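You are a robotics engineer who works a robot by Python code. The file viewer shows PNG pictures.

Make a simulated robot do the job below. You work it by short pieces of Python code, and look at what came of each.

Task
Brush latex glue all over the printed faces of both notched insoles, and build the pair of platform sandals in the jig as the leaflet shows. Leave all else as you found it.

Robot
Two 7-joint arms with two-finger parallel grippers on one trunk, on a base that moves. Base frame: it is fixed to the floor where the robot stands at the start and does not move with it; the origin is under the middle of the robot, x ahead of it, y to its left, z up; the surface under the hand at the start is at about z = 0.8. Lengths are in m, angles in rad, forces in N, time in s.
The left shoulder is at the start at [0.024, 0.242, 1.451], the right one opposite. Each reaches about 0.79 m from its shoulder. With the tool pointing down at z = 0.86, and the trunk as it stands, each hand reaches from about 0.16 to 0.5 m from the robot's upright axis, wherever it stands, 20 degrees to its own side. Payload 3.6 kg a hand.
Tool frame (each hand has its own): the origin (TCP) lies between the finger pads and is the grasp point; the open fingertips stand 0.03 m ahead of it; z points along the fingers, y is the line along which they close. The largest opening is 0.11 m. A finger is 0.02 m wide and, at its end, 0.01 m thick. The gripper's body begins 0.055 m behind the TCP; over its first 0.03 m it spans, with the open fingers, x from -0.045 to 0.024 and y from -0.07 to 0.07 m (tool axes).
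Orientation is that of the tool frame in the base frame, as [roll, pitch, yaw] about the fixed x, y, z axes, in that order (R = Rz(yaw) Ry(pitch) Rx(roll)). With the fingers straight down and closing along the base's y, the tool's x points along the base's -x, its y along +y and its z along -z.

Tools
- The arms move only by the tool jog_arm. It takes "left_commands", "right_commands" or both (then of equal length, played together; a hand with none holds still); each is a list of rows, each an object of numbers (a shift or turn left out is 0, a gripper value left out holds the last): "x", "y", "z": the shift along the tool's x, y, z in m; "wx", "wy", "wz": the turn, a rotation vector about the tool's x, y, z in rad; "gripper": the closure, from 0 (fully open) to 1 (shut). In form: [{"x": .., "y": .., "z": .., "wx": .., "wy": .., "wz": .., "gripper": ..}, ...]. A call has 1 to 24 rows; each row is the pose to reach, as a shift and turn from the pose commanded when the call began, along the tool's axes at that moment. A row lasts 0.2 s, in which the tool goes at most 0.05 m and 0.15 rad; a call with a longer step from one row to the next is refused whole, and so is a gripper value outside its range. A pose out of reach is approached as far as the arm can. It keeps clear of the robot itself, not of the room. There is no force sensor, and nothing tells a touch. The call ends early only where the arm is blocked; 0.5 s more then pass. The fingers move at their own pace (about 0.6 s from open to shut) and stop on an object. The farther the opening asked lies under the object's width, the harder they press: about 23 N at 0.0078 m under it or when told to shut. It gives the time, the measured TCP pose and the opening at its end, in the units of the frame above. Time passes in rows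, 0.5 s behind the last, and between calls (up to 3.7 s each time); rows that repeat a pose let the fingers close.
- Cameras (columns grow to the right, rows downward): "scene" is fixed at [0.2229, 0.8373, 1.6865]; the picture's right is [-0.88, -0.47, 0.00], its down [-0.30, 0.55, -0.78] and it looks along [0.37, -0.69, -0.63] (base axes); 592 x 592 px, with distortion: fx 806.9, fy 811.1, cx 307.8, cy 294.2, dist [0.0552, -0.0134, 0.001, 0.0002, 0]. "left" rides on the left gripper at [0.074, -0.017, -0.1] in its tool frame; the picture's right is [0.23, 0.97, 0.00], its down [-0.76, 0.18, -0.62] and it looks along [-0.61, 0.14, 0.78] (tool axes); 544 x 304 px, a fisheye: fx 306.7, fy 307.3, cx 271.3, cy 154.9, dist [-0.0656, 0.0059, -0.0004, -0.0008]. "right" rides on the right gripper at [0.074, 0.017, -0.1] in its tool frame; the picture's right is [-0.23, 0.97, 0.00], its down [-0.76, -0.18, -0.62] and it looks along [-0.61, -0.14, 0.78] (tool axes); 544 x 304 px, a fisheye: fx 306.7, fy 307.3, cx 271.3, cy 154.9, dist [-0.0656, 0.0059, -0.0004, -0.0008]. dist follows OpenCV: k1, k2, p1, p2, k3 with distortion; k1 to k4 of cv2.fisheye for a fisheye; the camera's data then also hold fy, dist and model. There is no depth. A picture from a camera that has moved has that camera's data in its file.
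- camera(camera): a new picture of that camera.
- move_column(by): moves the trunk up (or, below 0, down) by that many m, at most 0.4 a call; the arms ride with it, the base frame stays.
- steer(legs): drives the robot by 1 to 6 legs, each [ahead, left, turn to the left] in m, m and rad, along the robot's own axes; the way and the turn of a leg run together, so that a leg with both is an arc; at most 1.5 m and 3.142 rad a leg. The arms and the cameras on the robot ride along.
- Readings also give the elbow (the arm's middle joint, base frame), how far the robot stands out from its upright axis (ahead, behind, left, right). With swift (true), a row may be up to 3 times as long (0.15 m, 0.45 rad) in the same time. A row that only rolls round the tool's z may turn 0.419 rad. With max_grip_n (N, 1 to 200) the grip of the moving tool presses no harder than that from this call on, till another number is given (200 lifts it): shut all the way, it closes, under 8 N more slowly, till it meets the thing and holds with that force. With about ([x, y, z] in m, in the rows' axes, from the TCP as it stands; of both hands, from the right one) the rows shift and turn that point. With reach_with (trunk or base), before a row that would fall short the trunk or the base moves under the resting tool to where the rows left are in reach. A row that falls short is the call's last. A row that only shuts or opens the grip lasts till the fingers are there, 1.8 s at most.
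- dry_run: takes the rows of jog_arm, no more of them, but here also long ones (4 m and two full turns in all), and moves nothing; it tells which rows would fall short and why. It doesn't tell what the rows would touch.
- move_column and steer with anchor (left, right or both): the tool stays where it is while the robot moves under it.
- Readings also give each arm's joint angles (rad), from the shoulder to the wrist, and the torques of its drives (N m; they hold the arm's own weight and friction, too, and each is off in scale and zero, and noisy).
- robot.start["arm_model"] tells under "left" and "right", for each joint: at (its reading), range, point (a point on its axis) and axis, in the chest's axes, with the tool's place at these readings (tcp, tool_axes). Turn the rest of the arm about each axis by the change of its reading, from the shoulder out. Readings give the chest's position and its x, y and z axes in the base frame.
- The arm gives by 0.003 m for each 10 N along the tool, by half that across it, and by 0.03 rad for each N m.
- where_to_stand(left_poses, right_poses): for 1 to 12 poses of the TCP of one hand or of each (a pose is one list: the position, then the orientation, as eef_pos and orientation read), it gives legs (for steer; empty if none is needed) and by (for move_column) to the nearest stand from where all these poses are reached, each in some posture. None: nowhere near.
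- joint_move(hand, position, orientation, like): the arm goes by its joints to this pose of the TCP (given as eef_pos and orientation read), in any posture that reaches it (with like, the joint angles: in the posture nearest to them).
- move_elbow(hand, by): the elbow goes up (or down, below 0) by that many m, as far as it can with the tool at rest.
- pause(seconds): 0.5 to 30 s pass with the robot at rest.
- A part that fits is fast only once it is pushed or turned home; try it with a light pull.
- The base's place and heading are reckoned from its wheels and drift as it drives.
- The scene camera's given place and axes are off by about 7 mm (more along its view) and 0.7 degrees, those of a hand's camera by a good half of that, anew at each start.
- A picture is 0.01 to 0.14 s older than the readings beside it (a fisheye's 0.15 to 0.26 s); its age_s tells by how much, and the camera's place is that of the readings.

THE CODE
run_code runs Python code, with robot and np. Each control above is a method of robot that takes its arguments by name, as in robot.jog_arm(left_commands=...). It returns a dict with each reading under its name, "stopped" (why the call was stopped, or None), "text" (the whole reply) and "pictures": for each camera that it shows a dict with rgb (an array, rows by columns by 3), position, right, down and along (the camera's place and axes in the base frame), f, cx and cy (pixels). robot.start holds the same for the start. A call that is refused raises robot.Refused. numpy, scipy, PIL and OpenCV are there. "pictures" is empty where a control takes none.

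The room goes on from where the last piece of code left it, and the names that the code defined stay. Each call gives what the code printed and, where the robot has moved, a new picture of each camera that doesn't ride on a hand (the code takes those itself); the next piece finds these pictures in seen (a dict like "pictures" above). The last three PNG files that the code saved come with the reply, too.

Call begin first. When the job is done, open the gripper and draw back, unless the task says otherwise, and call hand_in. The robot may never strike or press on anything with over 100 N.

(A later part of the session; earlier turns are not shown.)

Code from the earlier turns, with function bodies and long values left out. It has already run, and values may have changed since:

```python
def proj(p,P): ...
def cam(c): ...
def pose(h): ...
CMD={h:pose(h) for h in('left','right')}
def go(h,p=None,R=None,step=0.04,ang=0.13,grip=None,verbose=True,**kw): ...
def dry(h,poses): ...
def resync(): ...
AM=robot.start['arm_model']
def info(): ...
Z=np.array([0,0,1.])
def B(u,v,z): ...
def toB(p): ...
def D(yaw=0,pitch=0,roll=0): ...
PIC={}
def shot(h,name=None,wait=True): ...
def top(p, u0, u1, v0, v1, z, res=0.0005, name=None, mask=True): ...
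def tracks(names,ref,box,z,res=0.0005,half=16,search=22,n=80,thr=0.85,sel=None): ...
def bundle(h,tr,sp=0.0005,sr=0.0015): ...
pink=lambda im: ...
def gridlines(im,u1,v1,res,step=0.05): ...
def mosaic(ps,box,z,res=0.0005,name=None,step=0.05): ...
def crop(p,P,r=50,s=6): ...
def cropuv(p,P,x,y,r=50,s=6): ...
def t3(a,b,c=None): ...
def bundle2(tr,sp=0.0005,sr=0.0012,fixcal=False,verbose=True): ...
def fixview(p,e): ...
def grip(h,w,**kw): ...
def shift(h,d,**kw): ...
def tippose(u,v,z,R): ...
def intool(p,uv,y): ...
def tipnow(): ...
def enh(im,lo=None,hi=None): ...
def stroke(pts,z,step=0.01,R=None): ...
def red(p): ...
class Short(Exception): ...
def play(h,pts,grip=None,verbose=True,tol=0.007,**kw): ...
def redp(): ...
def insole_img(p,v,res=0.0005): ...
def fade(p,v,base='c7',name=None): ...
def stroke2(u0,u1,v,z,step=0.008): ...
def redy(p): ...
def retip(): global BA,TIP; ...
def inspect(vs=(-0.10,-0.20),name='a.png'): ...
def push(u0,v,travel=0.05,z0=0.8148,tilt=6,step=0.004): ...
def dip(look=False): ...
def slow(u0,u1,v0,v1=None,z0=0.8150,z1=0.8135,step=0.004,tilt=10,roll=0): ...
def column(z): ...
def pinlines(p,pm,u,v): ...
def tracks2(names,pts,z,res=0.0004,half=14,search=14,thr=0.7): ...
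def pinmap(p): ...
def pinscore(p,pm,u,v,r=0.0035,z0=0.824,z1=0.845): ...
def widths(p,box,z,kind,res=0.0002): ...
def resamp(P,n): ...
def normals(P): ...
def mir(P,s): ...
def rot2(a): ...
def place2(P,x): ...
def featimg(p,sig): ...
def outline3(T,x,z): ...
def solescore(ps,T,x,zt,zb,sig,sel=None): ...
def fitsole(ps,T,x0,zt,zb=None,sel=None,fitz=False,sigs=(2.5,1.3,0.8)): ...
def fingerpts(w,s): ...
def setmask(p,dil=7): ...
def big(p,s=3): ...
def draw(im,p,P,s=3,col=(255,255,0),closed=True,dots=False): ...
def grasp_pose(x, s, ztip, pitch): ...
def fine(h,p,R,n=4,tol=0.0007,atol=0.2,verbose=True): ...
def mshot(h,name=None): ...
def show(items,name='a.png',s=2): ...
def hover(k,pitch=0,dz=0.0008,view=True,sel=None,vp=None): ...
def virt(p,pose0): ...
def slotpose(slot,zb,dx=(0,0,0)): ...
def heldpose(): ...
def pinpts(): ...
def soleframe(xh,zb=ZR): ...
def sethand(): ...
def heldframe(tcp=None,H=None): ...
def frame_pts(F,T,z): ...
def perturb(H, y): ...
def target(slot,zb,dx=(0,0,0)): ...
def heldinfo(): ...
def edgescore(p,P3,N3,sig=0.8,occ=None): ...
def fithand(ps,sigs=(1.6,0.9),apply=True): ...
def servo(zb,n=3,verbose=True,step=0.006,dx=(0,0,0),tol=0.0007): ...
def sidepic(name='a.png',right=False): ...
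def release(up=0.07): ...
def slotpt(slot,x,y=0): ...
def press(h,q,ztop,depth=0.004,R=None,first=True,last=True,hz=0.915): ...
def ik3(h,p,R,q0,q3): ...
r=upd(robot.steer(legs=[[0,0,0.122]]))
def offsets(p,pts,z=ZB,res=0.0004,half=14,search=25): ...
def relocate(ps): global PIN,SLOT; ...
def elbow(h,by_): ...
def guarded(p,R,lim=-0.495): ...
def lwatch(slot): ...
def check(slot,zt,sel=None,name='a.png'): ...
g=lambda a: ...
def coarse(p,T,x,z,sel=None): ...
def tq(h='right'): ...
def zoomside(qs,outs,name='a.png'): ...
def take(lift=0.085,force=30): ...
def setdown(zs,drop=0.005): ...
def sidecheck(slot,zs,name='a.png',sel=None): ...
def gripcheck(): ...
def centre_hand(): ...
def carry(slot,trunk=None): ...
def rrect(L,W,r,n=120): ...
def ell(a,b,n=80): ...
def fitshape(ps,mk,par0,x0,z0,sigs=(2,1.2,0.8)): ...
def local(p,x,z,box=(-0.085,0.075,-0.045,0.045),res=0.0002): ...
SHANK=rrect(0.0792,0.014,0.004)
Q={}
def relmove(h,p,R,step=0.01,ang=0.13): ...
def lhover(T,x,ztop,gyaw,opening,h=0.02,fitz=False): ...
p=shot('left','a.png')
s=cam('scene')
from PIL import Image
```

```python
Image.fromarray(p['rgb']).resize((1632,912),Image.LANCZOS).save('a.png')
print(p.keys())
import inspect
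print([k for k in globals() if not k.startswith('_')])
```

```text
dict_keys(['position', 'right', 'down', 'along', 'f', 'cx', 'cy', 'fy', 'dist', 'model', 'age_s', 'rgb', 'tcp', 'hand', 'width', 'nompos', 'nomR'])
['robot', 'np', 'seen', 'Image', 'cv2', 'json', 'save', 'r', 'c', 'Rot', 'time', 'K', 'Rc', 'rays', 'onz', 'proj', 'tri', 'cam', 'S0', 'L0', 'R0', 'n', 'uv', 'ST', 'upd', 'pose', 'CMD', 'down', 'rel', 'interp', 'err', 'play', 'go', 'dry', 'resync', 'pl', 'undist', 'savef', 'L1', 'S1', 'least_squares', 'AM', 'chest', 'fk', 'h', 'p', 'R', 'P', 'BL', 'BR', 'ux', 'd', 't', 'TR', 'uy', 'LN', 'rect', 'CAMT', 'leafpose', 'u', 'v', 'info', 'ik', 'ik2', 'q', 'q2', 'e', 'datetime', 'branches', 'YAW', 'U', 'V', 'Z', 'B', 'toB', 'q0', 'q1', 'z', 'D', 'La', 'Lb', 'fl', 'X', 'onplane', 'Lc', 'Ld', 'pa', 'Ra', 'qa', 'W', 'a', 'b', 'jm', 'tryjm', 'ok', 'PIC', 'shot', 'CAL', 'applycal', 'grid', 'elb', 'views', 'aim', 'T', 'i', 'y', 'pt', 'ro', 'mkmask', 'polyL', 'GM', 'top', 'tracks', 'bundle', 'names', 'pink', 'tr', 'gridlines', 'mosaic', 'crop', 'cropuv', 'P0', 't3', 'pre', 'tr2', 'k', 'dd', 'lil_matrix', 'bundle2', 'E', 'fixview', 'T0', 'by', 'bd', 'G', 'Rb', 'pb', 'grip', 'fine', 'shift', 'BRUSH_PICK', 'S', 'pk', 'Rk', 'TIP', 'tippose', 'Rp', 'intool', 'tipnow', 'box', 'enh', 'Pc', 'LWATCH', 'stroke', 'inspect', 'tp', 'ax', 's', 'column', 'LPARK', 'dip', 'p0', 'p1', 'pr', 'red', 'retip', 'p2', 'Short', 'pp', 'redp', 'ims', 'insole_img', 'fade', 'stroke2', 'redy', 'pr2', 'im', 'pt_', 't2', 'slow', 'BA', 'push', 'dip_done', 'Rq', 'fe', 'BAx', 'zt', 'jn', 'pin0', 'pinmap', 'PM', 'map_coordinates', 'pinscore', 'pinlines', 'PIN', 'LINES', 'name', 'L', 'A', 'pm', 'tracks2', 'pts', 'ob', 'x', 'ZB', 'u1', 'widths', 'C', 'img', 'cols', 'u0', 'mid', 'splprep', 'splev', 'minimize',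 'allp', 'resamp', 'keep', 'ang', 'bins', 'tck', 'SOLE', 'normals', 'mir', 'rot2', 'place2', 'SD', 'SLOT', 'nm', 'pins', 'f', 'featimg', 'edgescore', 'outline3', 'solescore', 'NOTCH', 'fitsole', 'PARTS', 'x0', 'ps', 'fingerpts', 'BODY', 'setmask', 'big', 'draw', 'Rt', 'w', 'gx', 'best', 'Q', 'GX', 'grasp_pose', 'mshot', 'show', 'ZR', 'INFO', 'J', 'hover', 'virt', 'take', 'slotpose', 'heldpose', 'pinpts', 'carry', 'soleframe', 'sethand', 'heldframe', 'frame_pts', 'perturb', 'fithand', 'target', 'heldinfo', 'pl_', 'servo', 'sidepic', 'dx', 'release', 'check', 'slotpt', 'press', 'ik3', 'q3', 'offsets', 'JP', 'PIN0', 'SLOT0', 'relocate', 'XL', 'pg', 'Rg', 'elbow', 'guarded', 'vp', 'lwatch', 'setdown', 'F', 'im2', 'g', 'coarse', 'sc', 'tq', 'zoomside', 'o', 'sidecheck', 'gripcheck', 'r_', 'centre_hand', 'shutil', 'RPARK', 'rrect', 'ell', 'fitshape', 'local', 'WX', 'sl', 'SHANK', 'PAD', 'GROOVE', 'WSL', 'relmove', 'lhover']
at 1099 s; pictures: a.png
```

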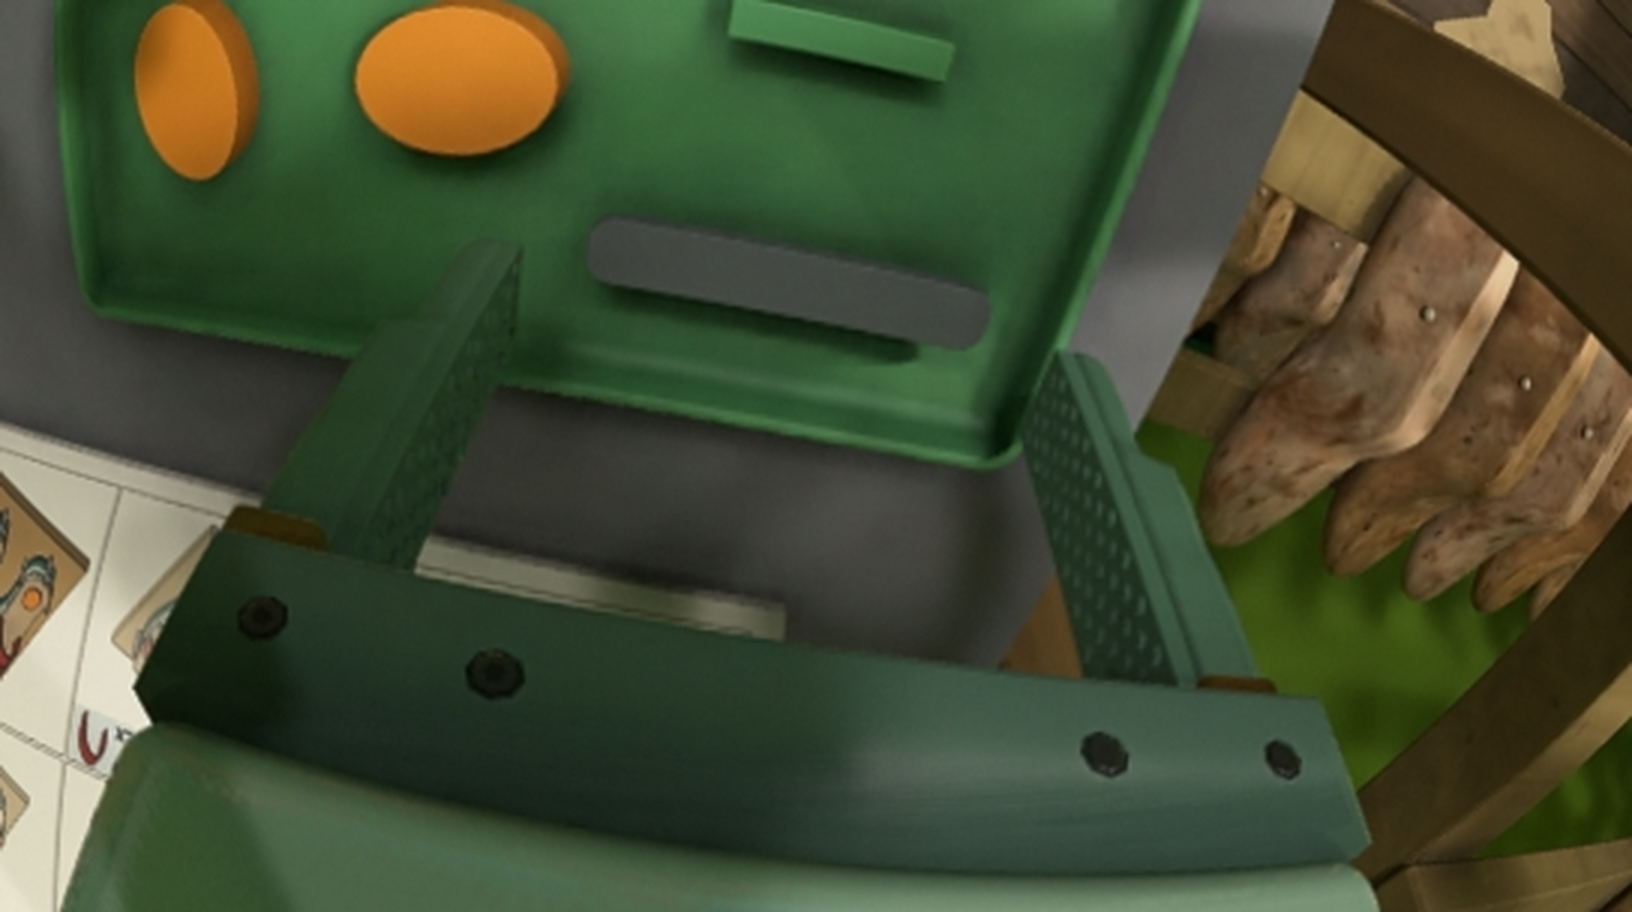

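```python
grip('left',0.087)
x=Q['x']
Rg=D(x[2]-90,0)
fine('left',B(x[0],x[1],0.853),Rg)
p=mshot('left')
print(p['width'])
r=fitsole([p],SHANK,x,0.8156)
print(r)
```

```text
left width 0.0869 None
Traceback (most recent call last):
  File "code128", line 5, in <module>
    fine('left',B(x[0],x[1],0.853),Rg)
    ~~~~^^^^^^^^^^^^^^^^^^^^^^^^^^^^^^
  File "code92", line 7, in fine
    if np.linalg.norm(e)>0.008: raise Short('fine: big error %s'%e)
                                ^^^^^^^^^^^^^^^^^^^^^^^^^^^^^^^^^^^
Short: fine: big error [ 0.0008 -0.0013 -0.0132]
at 1100 s; pictures: scene
```

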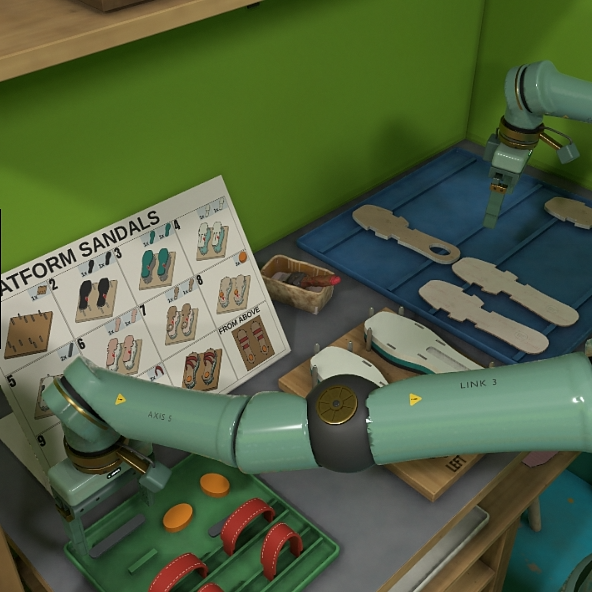

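```python
relmove('left',B(x[0],x[1],0.853),Rg)
fine('left',B(x[0],x[1],0.853),Rg)
p=mshot('left')
print(p['width'])
r=fitsole([p],SHANK,x,0.8156)
print(r)
show([(p,[outline3(SHANK,x,0.8156)])],'a.png',s=3)
```

```text
left fine [0.5882 0.5774 0.853 ] [-0.2  0.8  0. ] [0.09 0.52 0.19] 4
0.0869
(array([ 0.5866,  0.5787, 90.4218]), np.float64(1.3326034545898438))
at 1104 s; pictures: scene, a.png
```

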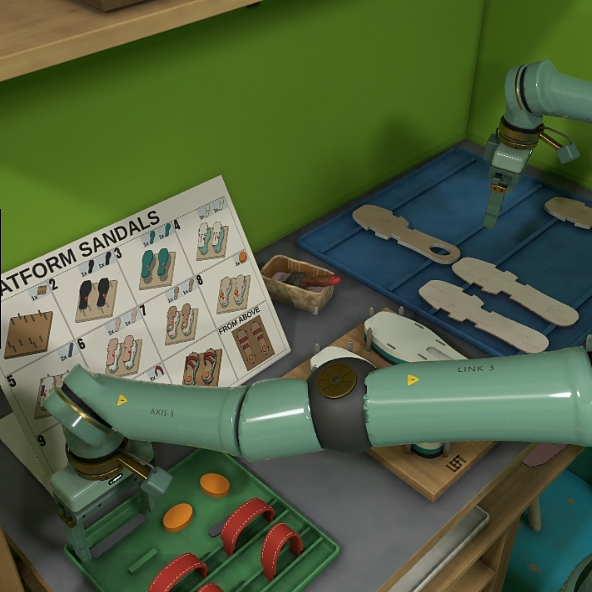

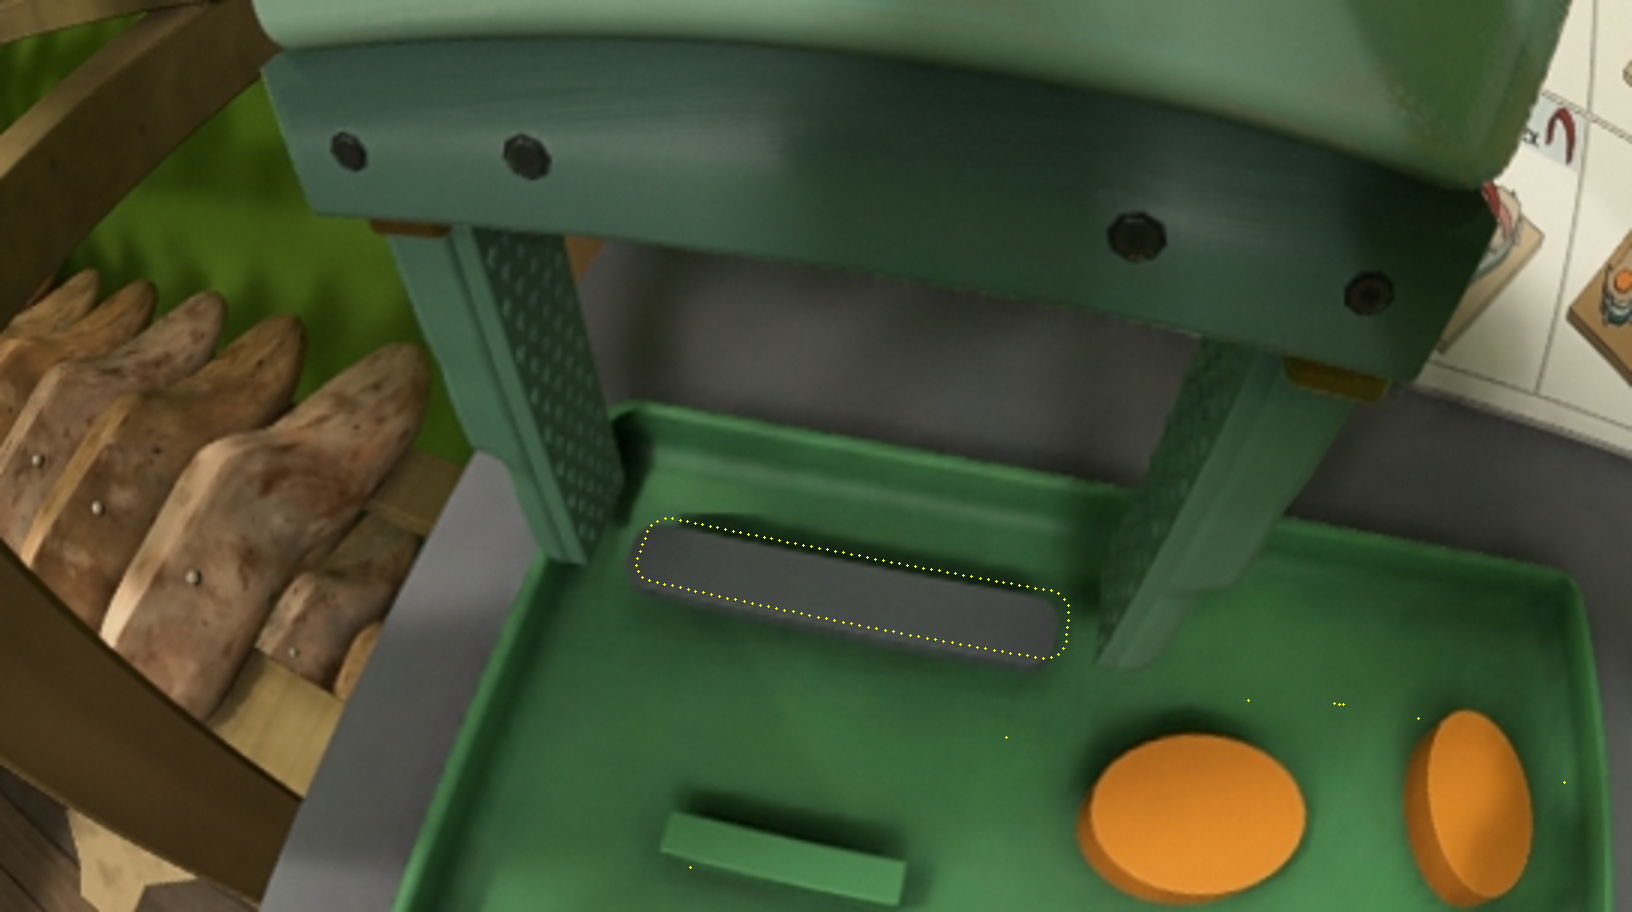

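```python
ps=[Q['a'],Q['b'],p]
for pp_ in ps:
    print(toB(pp_['position']), fitsole([pp_],SHANK,x,0.8156))
print(fitsole(ps,SHANK,x,0.8156,fitz=True))
for zt in (0.810,0.812,0.814,0.816,0.818):
    print(zt,[np.round(fitsole([pp_],SHANK,x,zt,zb=zt-0.002)[0],4) for pp_ in ps])
```

```text
[0.5086 0.565  1.0239] (array([ 0.5885,  0.5789, 90.5631]), np.float64(1.2751606702804565))
[0.507  0.5621 0.9718] (array([ 0.5887,  0.5767, 90.3978]), np.float64(1.3115792274475098))
[0.5078 0.563  0.9583] (array([ 0.5866,  0.5787, 90.4218]), np.float64(1.3326034545898438))
(array([ 0.5904,  0.5782, 90.468 ,  0.811 ]), np.float64(3.0221009254455566))
0.81 [array([ 0.5907,  0.5796, 90.5456]), array([ 0.5916,  0.5759, 90.4942]), array([ 0.5897,  0.5779, 90.5601])]
0.812 [array([ 0.59  ,  0.5792, 90.5628]), array([ 0.5906,  0.5761, 90.4831]), array([ 0.5886,  0.5784, 90.4398])]
0.814 [array([ 0.5892,  0.5791, 90.5859]), array([ 0.5896,  0.5768, 90.421 ]), array([ 0.5875,  0.5789, 90.484 ])]
0.816 [array([ 0.5885,  0.5789, 90.5793]), array([ 0.5885,  0.5767, 90.411 ]), array([ 0.5864,  0.5787, 90.4341])]
0.818 [array([ 0.5877,  0.5788, 90.602 ]), array([ 0.5875,  0.5765, 90.394 ]), array([ 0.5853,  0.5783, 90.4252])]
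at 1104 s; pictures: none, as the robot has not moved
```

```python
s=cam('scene')
for zt in (0.810,0.812,0.814,0.816,0.818):
    print(zt,[np.round(fitsole([pp_],SHANK,x,zt,zb=zt-0.002)[0],4) for pp_ in [s,p]])
im=Image.fromarray(s['rgb']).crop((40,470,200,592)).resize((1280,976),Image.LANCZOS); 
from PIL import ImageDraw
dr=ImageDraw.Draw(im)
for P_ in outline3(SHANK,(0.5866,0.5787,90.4),0.8156):
    a_=proj(s,P_); a_=np.ravel(a_)
    dr.ellipse([(a_[0]+.5-40)*8-1,(a_[1]+.5-470)*8-1,(a_[0]+.5-40)*8+1,(a_[1]+.5-470)*8+1],fill='yellow')
im.save('a.png')
```

```text
Traceback (most recent call last):
  File "code89", line 54, in fitsole
    r=minimize(lambda y:-solescore(ps,T,y*sc,y[3]*1e-3 if fitz else zt,zb,sig,sel),x/sc,method='Nelder-Mead',options=dict(xatol=0.03,fatol=1e-4,initial_simplex=np.vstack([x/sc,x/sc+np.eye(len(x))*sig*0.7])));x=r.x*sc
  File "code89", line 54, in <lambda>
    r=minimize(lambda y:-solescore(ps,T,y*sc,y[3]*1e-3 if fitz else zt,zb,sig,sel),x/sc,method='Nelder-Mead',options=dict(xatol=0.03,fatol=1e-4,initial_simplex=np.vstack([x/sc,x/sc+np.eye(len(x))*sig*0.7])));x=r.x*sc
                         ~~~~~~~~~^^^^^^^^^^^^^^^^^^^^^^^^^^^^^^^^^^^^^^^^^^^^^^^^
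  File "code89", line 45, in solescore
    s+=edgescore(p,P,N,sig)[0].sum()
       ~~~~~~~~~^^^^^^^^^^^
  File "code96", line 6, in edgescore
    m=p.get('mask',GM[p['hand']]);iu=np.clip(uv,0,[543,303]).astype(int);ok&=m[iu[:,1],iu[:,0]]==0
                      ~^^^^^^^^
KeyError: 'hand'
at 1104 s; pictures: none, as the robot has not moved
```

```python
from PIL import ImageDraw
def sceneover(s,box,polys,k=8,name='a.png'):
    im=Image.fromarray(s['rgb']).crop(box).resize(((box[2]-box[0])*k,(box[3]-box[1])*k),Image.LANCZOS)
    dr=ImageDraw.Draw(im)
    cs=['yellow','cyan','magenta','white']
    for j,poly in enumerate(polys):
        uv_=np.atleast_2d(proj(s,np.array(poly)))
        for a_ in uv_:
            cx_,cy_=(a_[0]+.5-box[0])*k,(a_[1]+.5-box[1])*k
            dr.ellipse([cx_-1,cy_-1,cx_+1,cy_+1],fill=cs[j%4])
    im.save(name)
o1=outline3(SHANK,(0.5866,0.5787,90.4),0.8156); 
print(type(o1), np.shape(o1))
o2=outline3(SHANK,(0.5891,0.5782,90.4),0.811)
def P3(o): return o[0] if isinstance(o,tuple) else o
sceneover(s,(40,470,200,592),[P3(o1),P3(o2)])
```

```text
<class 'tuple'> (2, 120, 3)
at 1104 s; pictures: a.png
```

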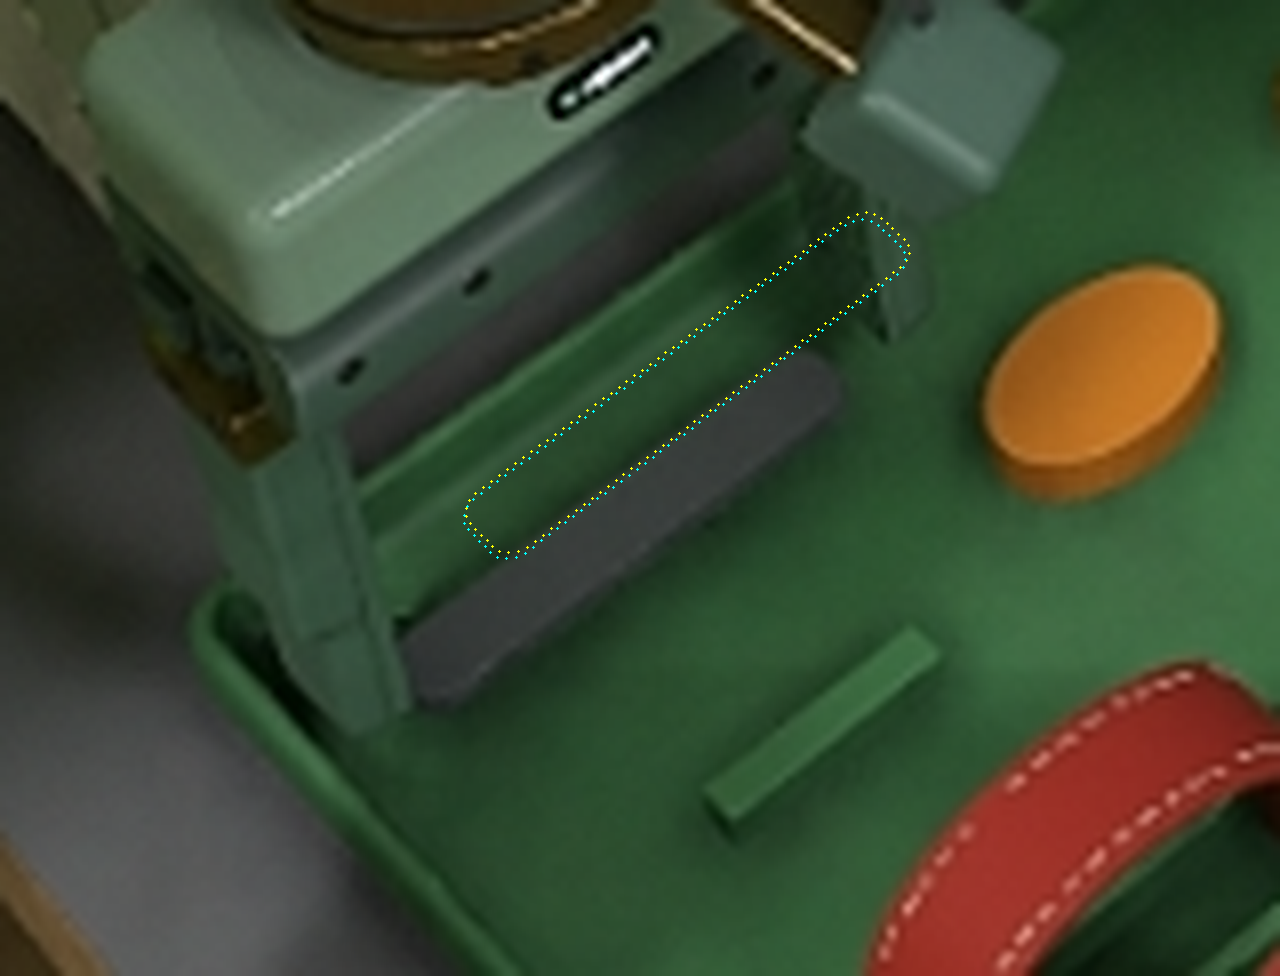

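```python
pT,RT=pose('left')
w=0.0869
def fingerbox(pT,RT,w):
    pts=[]
    for sy in (-1,1):
        for yy in (w/2,w/2+0.01):
            for xx in np.linspace(-0.01,0.01,9):
                pts.append([xx,sy*yy,0.03])
        for xx in (-0.01,0.01):
            for zz in np.linspace(0,0.03,12):
                pts.append([xx,sy*w/2,zz])
    return pT+RT.apply(np.array(pts))
FB=fingerbox(pT,RT,w)
sceneover(s,(40,470,200,592),[P3(o1),P3(o2),FB])
show([(p,[FB])],'b.png',s=3)
```

```text
at 1104 s; pictures: a.png, b.png
```

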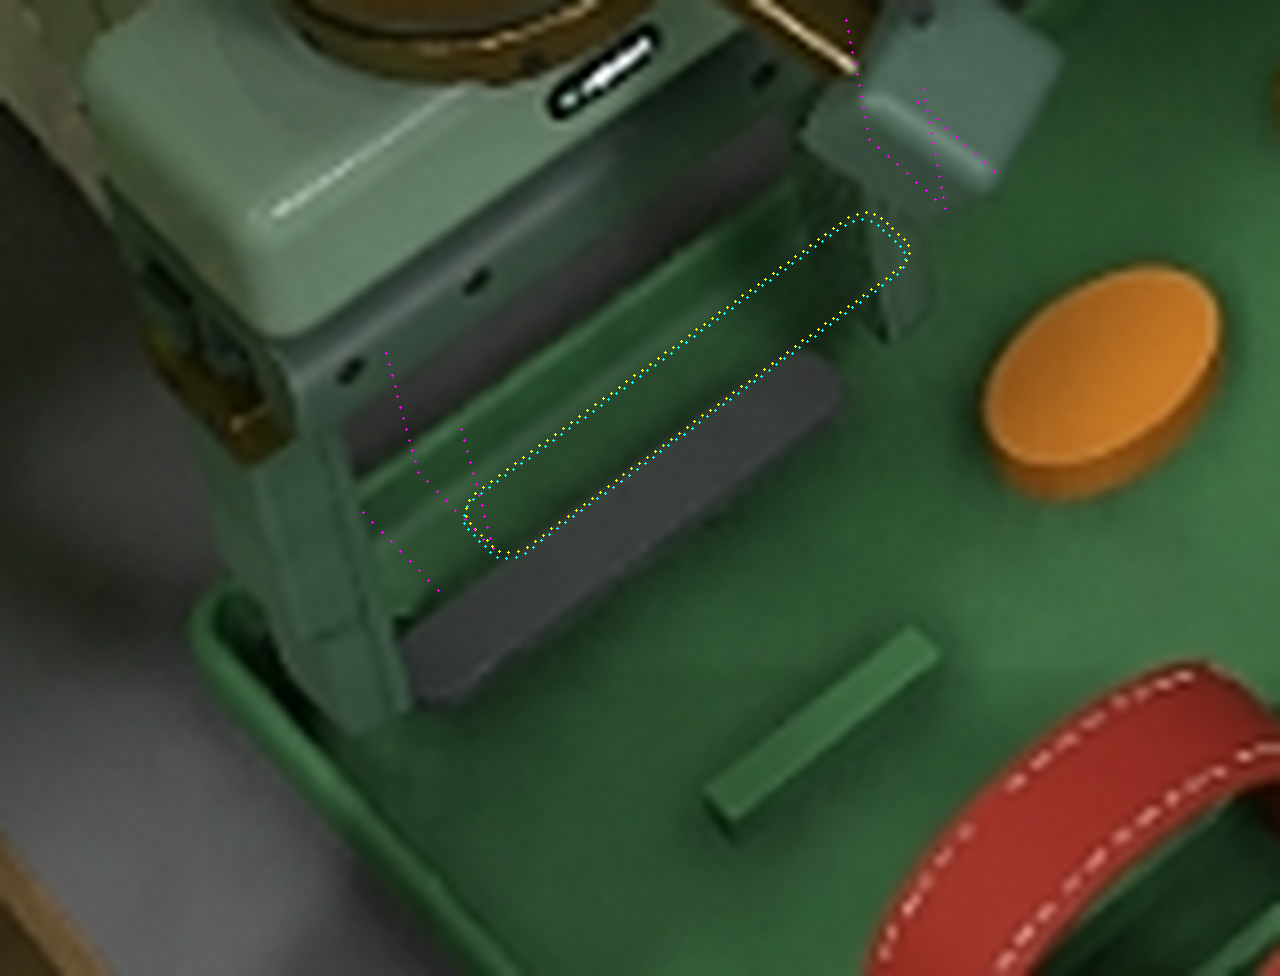

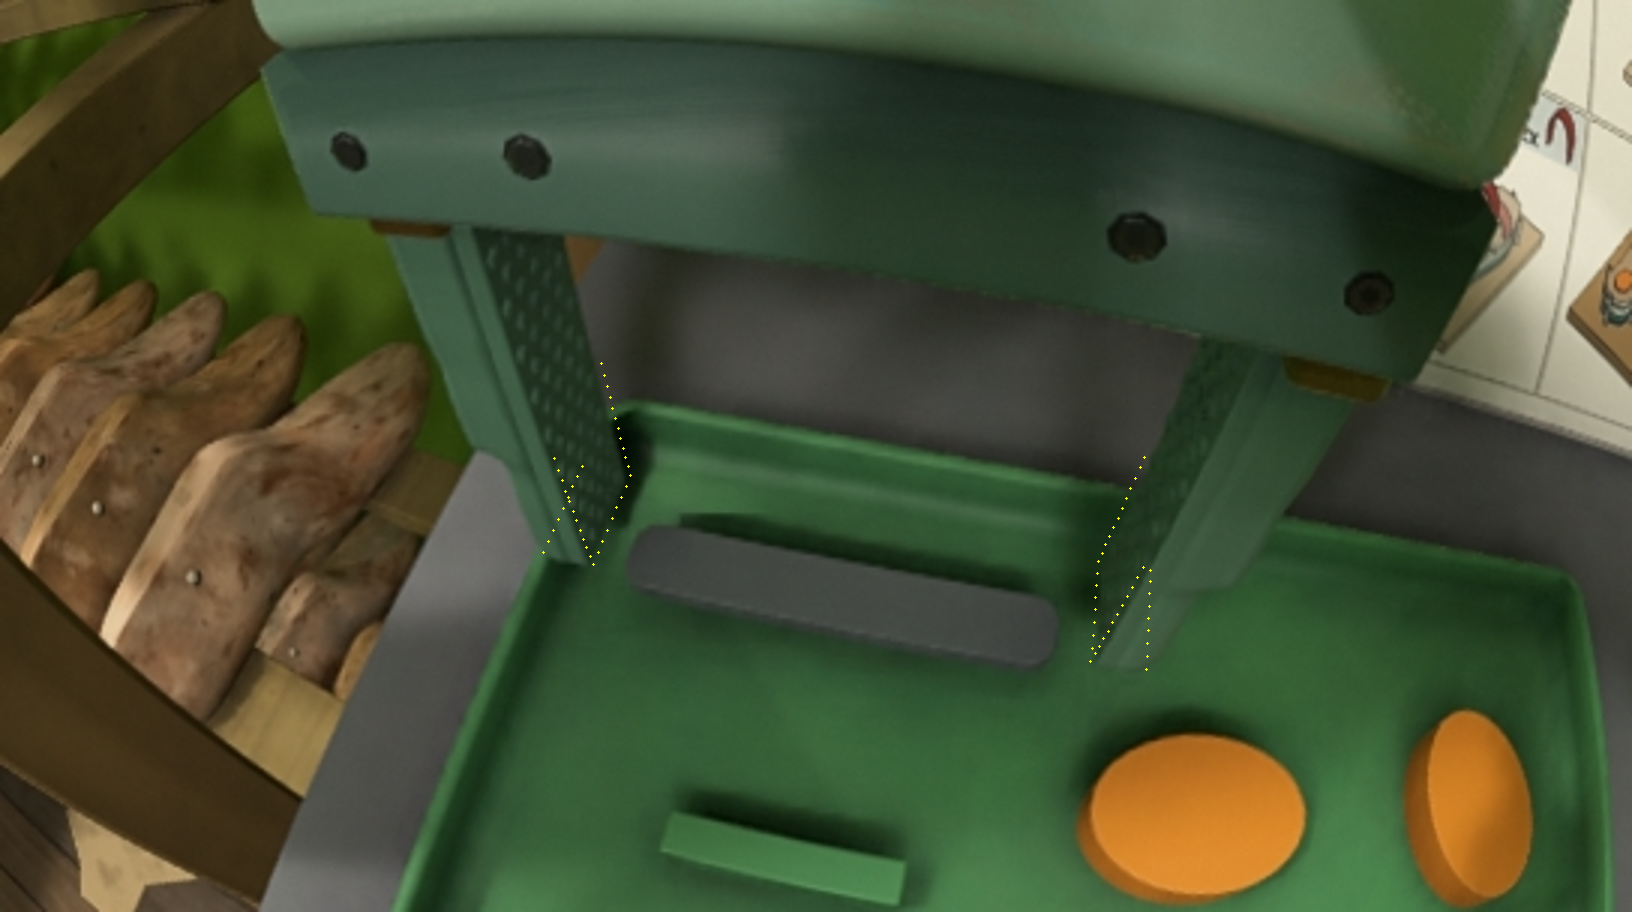

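```python
pv=[p]
go('left',B(x[0],x[1],0.872),Rg,verbose=False)
go('left',B(x[0],x[1]-0.07,0.872),Rg,verbose=False); pv.append(mshot('left'))
go('left',B(x[0]+0.035,x[1]-0.0,0.885),Rg,verbose=False); pv.append(mshot('left'))
go('left',B(x[0]-0.05,x[1]-0.0,0.895),Rg,verbose=False); pv.append(mshot('left'))
print(fitsole(pv,SHANK,x,0.8156,fitz=True))
for zt in (0.810,0.812,0.814,0.816,0.818):
    print(zt,[np.round(fitsole([pp_],SHANK,x,zt,zb=zt-0.002)[0],4)[:2] for pp_ in pv])
show([(q_,[P3(o1)]) for q_ in pv[1:]],'a.png',s=2)
```

```text
Traceback (most recent call last):
  File "code134", line 5, in <module>
    go('left',B(x[0]+0.035,x[1]-0.0,0.885),Rg,verbose=False); pv.append(mshot('left'))
    ~~^^^^^^^^^^^^^^^^^^^^^^^^^^^^^^^^^^^^^^^^^^^^^^^^^^^^^^
  File "code3", line 40, in go
    return play(h,interp(CMD[h],(p,R),step,ang),grip,verbose,**kw)
  File "code55", line 14, in play
    raise Short('%s stopped=%s err=%s %s %s'%(h,r['stopped'],e,a,msg))
Short: left stopped=None err=[-0.0173 -0.0164 -0.0019] [-0.222   0.1819  0.1333] ['left hand out of reach, approached as far as the arm can: row 2 (row 2: the arm is stretched; short by 0.026 m and 0.0 rad)']
at 1107 s; pictures: scene
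```

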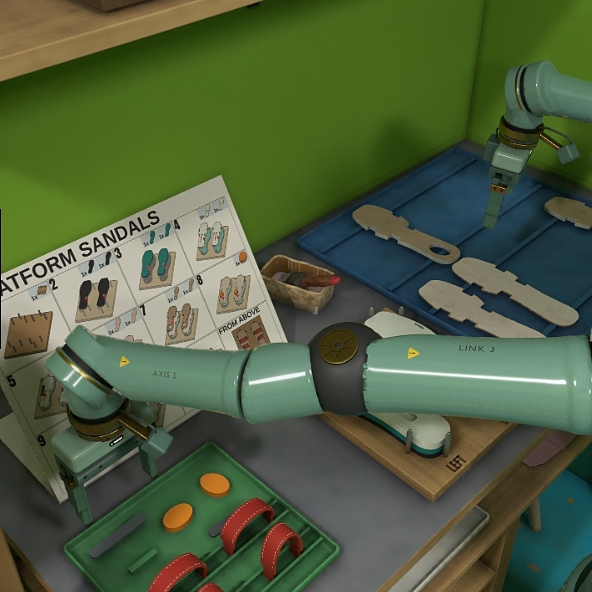

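```python
resync('left') if len(inspect.signature(resync).parameters)>0 else resync()
pv.append(mshot('left'))
go('left',B(x[0]-0.04,x[1]-0.0,0.895),Rg,verbose=False); pv.append(mshot('left'))
column(1.14)
info('left') if len(inspect.signature(info).parameters)>0 else info()
print(fitsole(pv,SHANK,x,0.8156,fitz=True))
for zt in (0.810,0.812,0.814,0.816,0.818):
    print(zt,[np.round(fitsole([pp_],SHANK,x,zt,zb=zt-0.002)[0],4)[:2] for pp_ in pv])
show([(q_,[P3(o1)]) for q_ in pv[1:]],'a.png',s=2)
```

```text
{'left_joint angles': [1.337, 1.047, -1.045, 1.131, 1.967, -1.976, 0.574], 'left_elbow': [0.3972, 0.4295, 1.0785], 'right_joint angles': [1.339, 0.915, -0.956, 1.925, 2.213, -2.325, 1.508], 'right_elbow': [0.2516, -0.5313, 1.07], 'trunk travel left (down, up)': [-0.253, 0.51], 'robot x, y, heading': [0.0549, -0.0152, -0.178], 'stands out': [0.603, 0.327, 0.582, 0.551], 'chest position': [0.1244, -0.0296, 1.1428], 'chest axes': [[0.9662, -0.1734, -0.1907], [0.1767, 0.9843, -0.0001], [0.1877, -0.0336, 0.9817]]}
(array([ 0.5886,  0.5786, 90.3477,  0.8127]), np.float64(4.01227331161499))
0.81 [array([0.5897, 0.5779]), array([0.591 , 0.5789]), array([0.5898, 0.5812]), array([0.59  , 0.5767])]
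0.812 [array([0.5886, 0.5784]), array([0.59  , 0.5791]), array([0.5892, 0.5801]), array([0.5887, 0.5768])]
0.814 [array([0.5875, 0.5789]), array([0.5891, 0.5782]), array([0.5885, 0.5785]), array([0.5873, 0.5768])]
0.816 [array([0.5864, 0.5787]), array([0.5881, 0.5773]), array([0.5879, 0.5782]), array([0.586 , 0.5768])]
0.818 [array([0.5853, 0.5783]), array([0.5872, 0.5766]), array([0.5872, 0.5779]), array([0.5847, 0.5768])]
at 1112 s; pictures: scene, a.png
```

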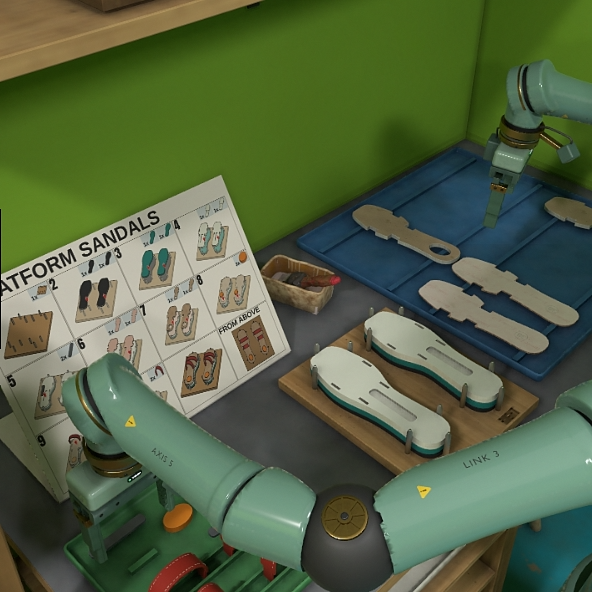

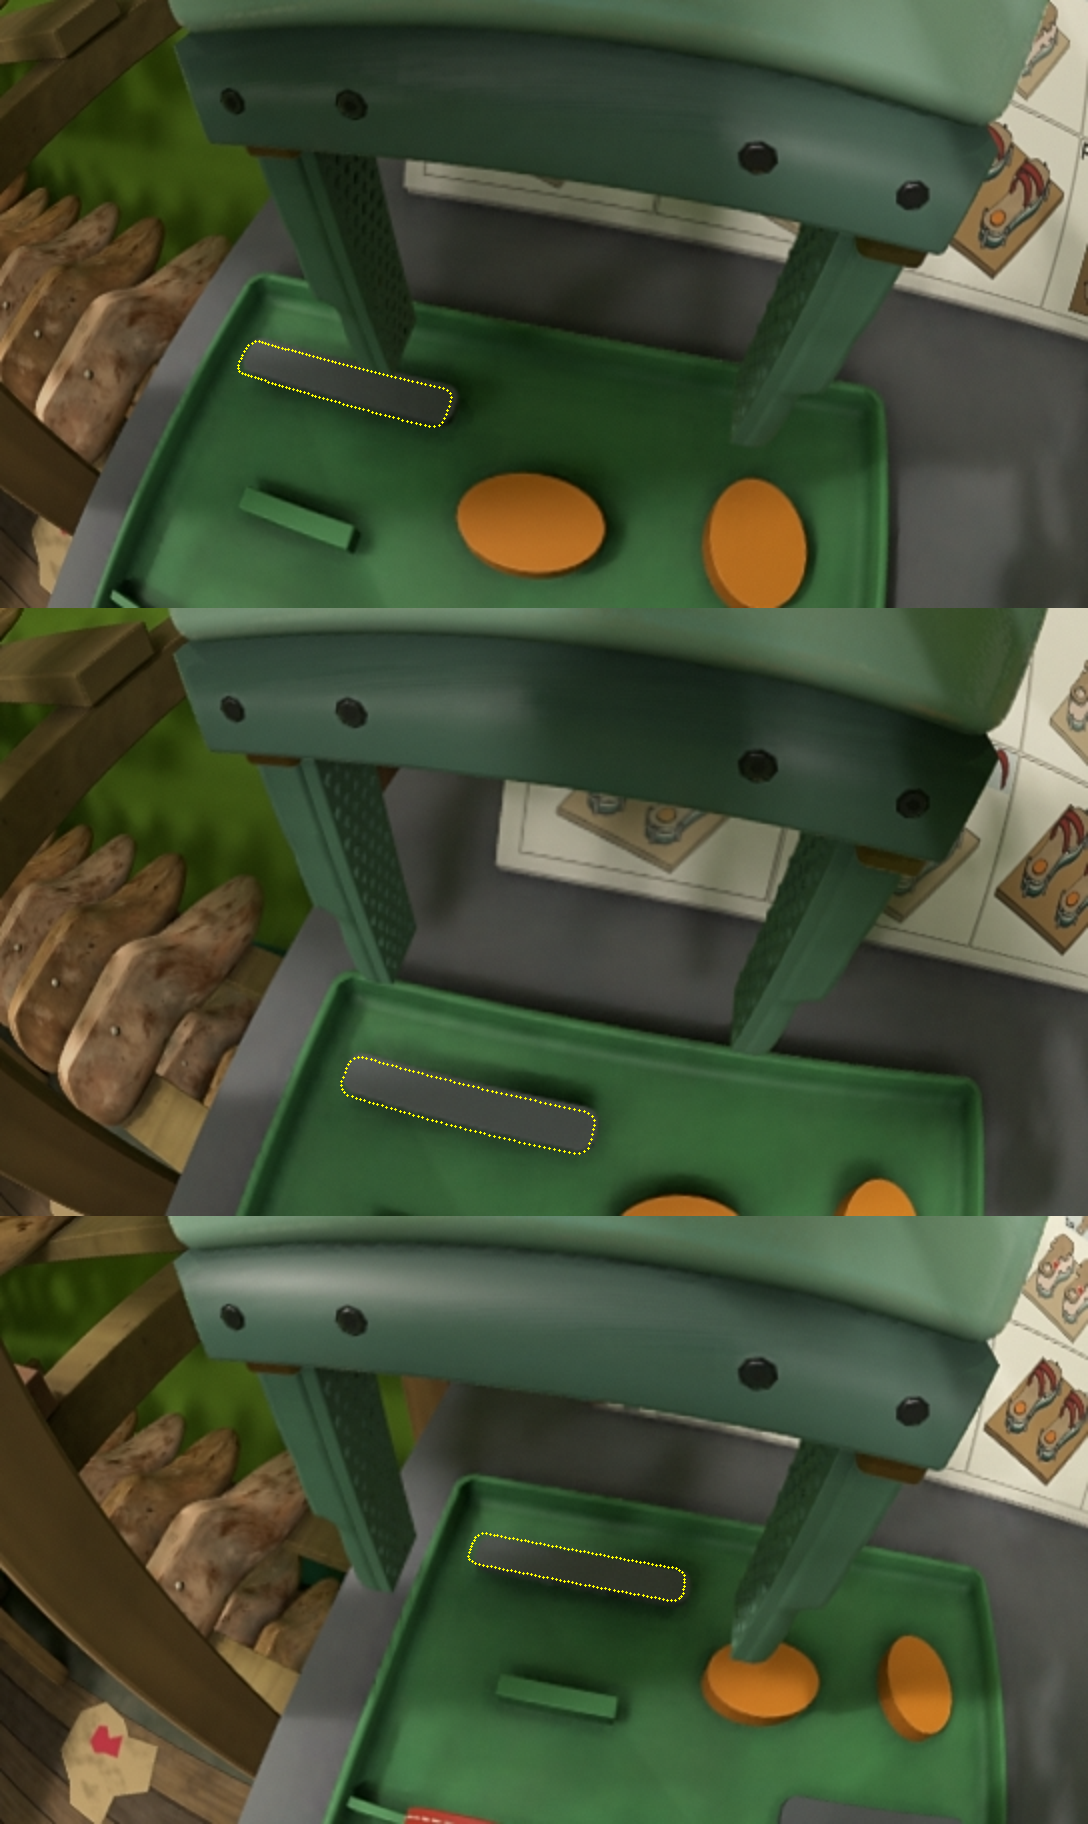

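```python
x=np.array([0.5885,0.5784,90.4]); Rg=D(0.4,0)
go('left',B(x[0],x[1],0.86),Rg,verbose=False)
relmove('left',B(x[0],x[1],0.849),Rg)
fine('left',B(x[0],x[1],0.849),Rg)
p=mshot('left'); f_=fitsole([p],SHANK,x,0.8127,zb=0.8107); print(f_, toB(p['tcp'][0]) if isinstance(p['tcp'],tuple) else p['tcp'])
relmove('left',B(x[0],x[1],0.8387),Rg)
print(toB(pose('left')[0]))
p2=mshot('left'); f_=fitsole([p2],SHANK,x,0.8127,zb=0.8107); print(f_)
show([(p2,[])],'a.png',s=3)
```

```text
left fine [0.5879 0.5789 0.8508] [-0.6  0.5  1.8] [ 0.03 -0.06  0.28] 4
(array([ 0.588 ,  0.5767, 90.8619]), np.float64(1.3961611986160278)) [0.588  0.5787 0.8508]
[0.5873 0.5795 0.8443]
(array([ 0.5896,  0.5789, 90.834 ]), np.float64(1.3198964595794678))
at 1118 s; pictures: scene, a.png
```

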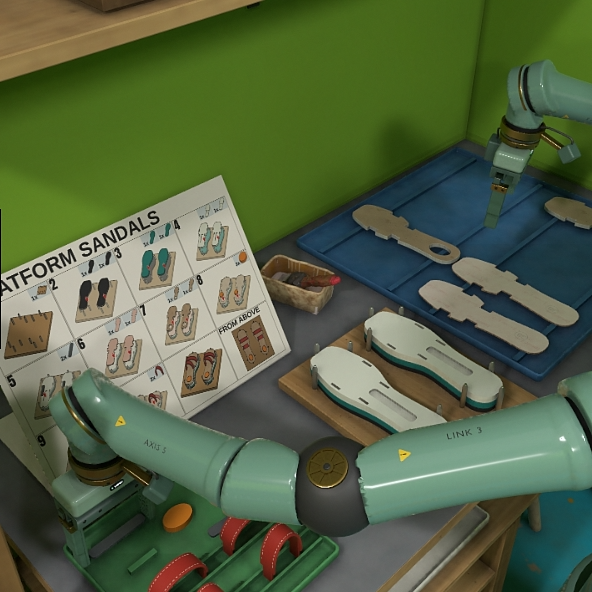

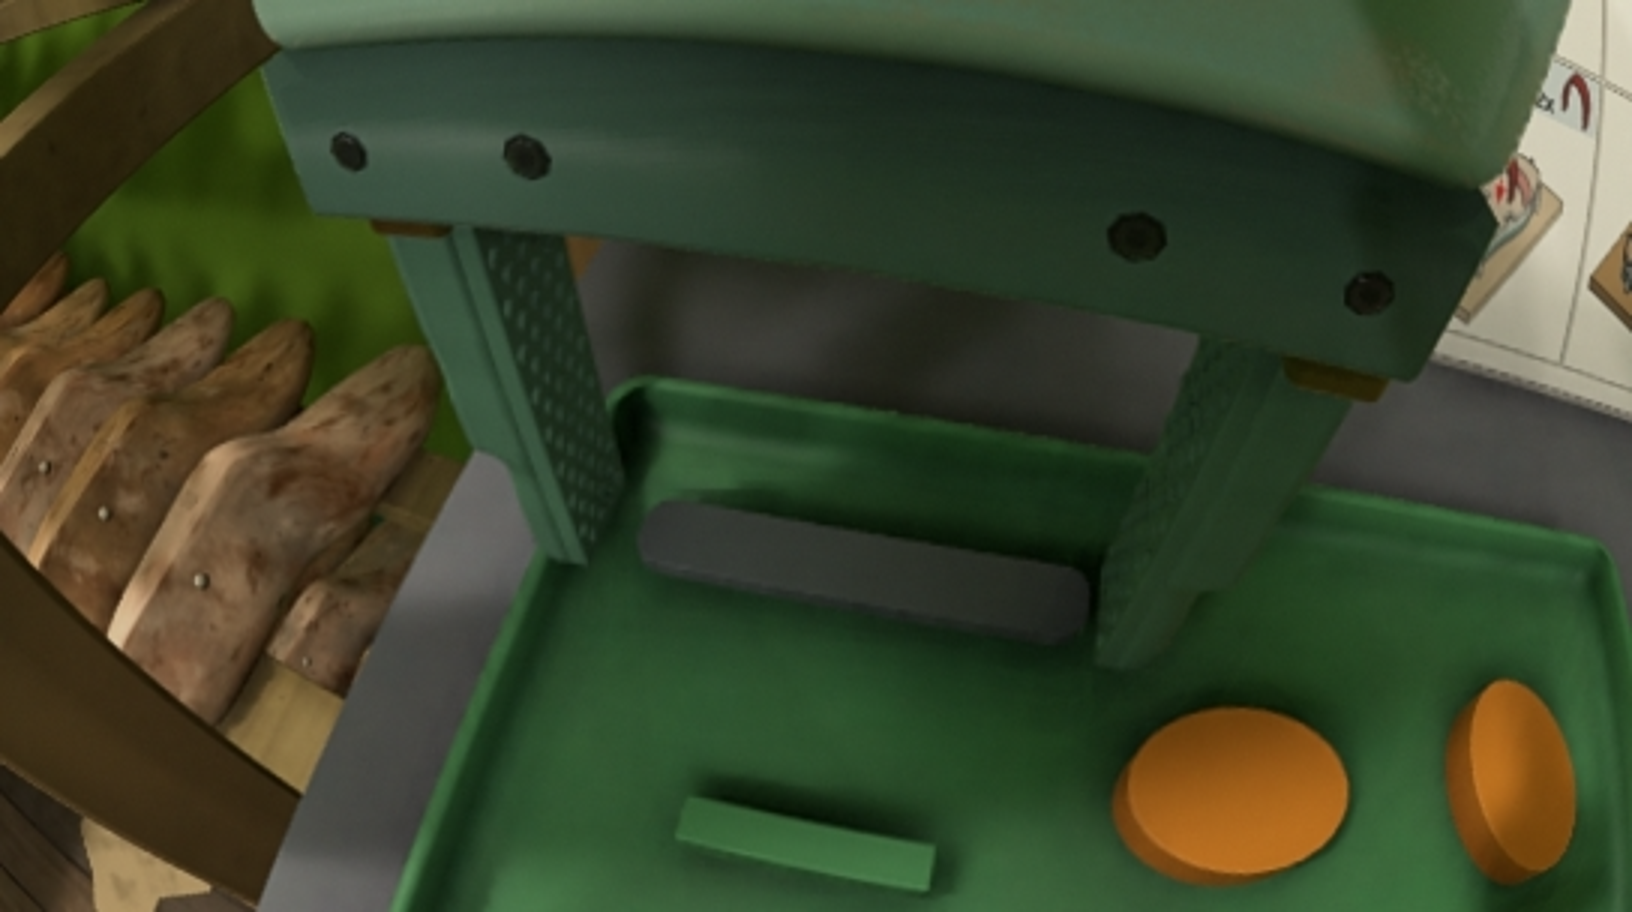

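```python
print('cmd',toB(CMD['left'][0]),'meas',toB(pose('left')[0]))
s=cam('scene'); sceneover(s,(40,470,200,592),[],name='b.png')
go('left',CMD['left'][0]+np.array([0,0,0.02]),CMD['left'][1])
print('cmd',toB(CMD['left'][0]),'meas',toB(pose('left')[0]))
info()
```

```text
cmd [0.5857 0.579  0.8388] meas [0.5878 0.5795 0.8439]
left at [0.5877 0.5801 0.8578] err [ 2.   1.1 -1. ] [-0.13  0.05 -0.27] w 0.0869 t 1118.7
cmd [0.5857 0.579  0.8588] meas [0.5877 0.5801 0.8578]
{'left_joint angles': [1.368, 0.827, -1.021, 0.761, 1.81, -1.881, 0.361], 'left_elbow': [0.4381, 0.375, 1.0666], 'right_joint angles': [1.339, 0.915, -0.956, 1.925, 2.213, -2.323, 1.508], 'right_elbow': [0.2534, -0.537, 1.0692], 'trunk travel left (down, up)': [-0.253, 0.51], 'robot x, y, heading': [0.055, -0.0152, -0.178], 'stands out': [0.643, 0.327, 0.58, 0.551], 'chest position': [0.125, -0.0295, 1.1431], 'chest axes': [[0.9661, -0.1736, -0.191], [0.1768, 0.9842, -0.0002], [0.188, -0.0336, 0.9816]]}
at 1119 s; pictures: scene, b.png
```

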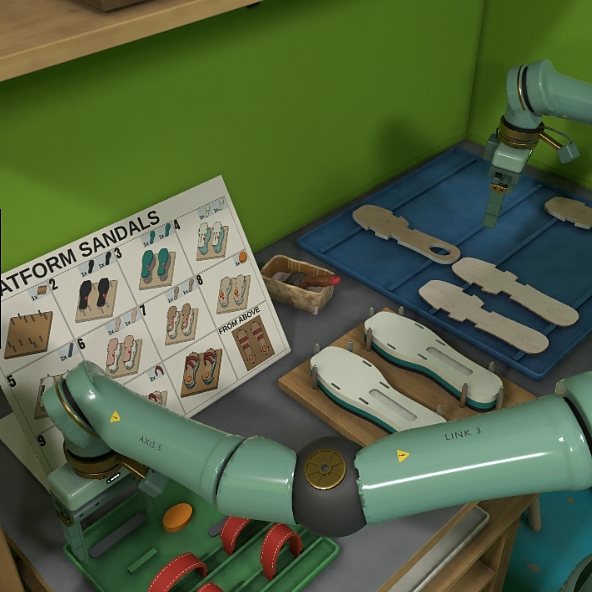

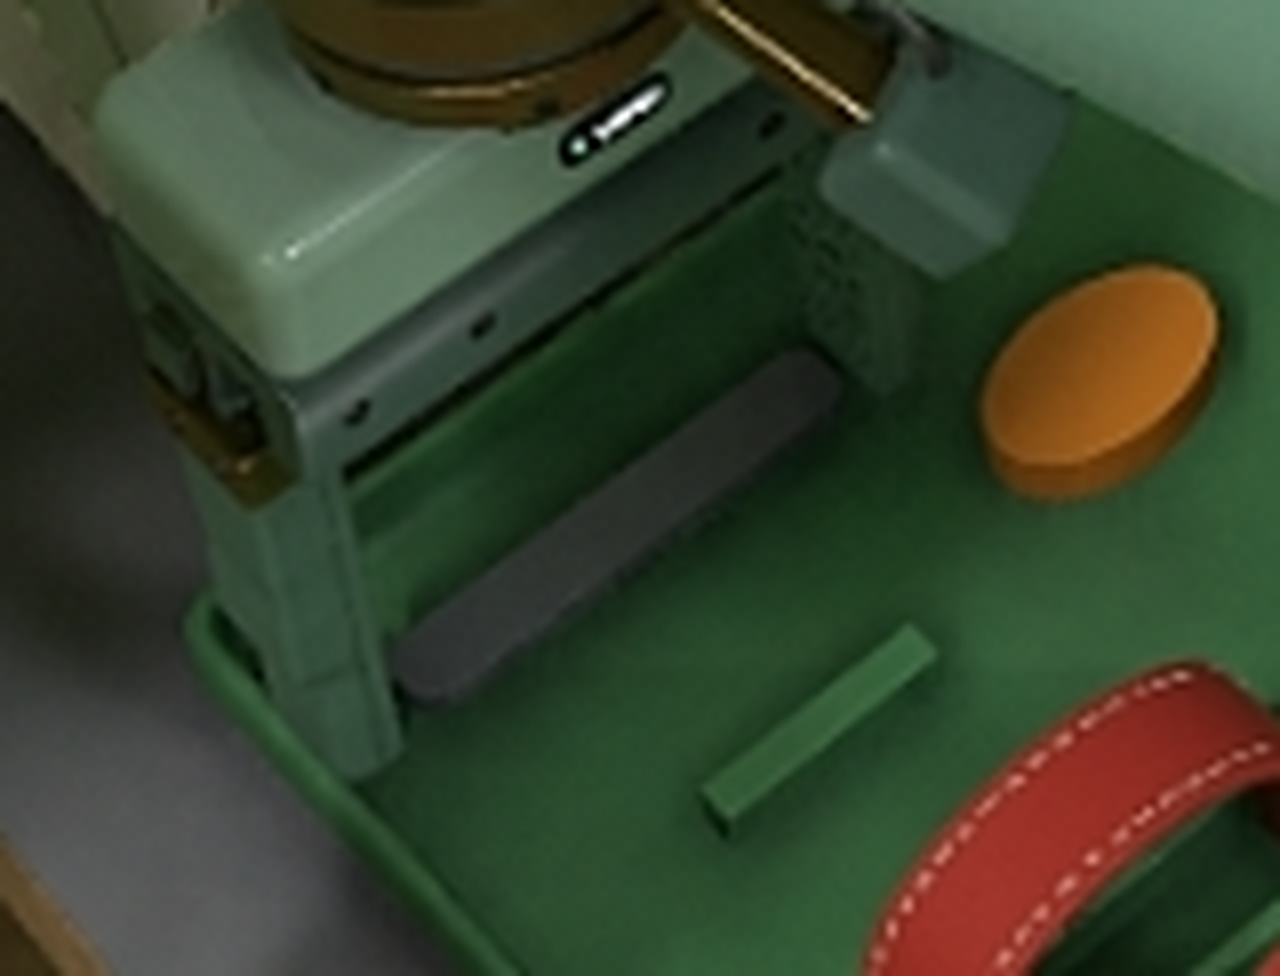

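```python
go('left',B(0.5885,0.575,0.885),D(0,0),verbose=False)
for yw in (90,-90):
    print(yw, dry('left',B(0.5885,0.5784,0.84),D(yw,0)) if True else '')
print(AM['left'] if isinstance(AM,dict) else AM)
```

```text
Traceback (most recent call last):
  File "code138", line 4, in <module>
    print(yw, dry('left',B(0.5885,0.5784,0.84),D(yw,0)) if True else '')
              ~~~^^^^^^^^^^^^^^^^^^^^^^^^^^^^^^^^^^^^^^
TypeError: dry() takes 2 positional arguments but 3 were given
at 1119 s; pictures: scene
```

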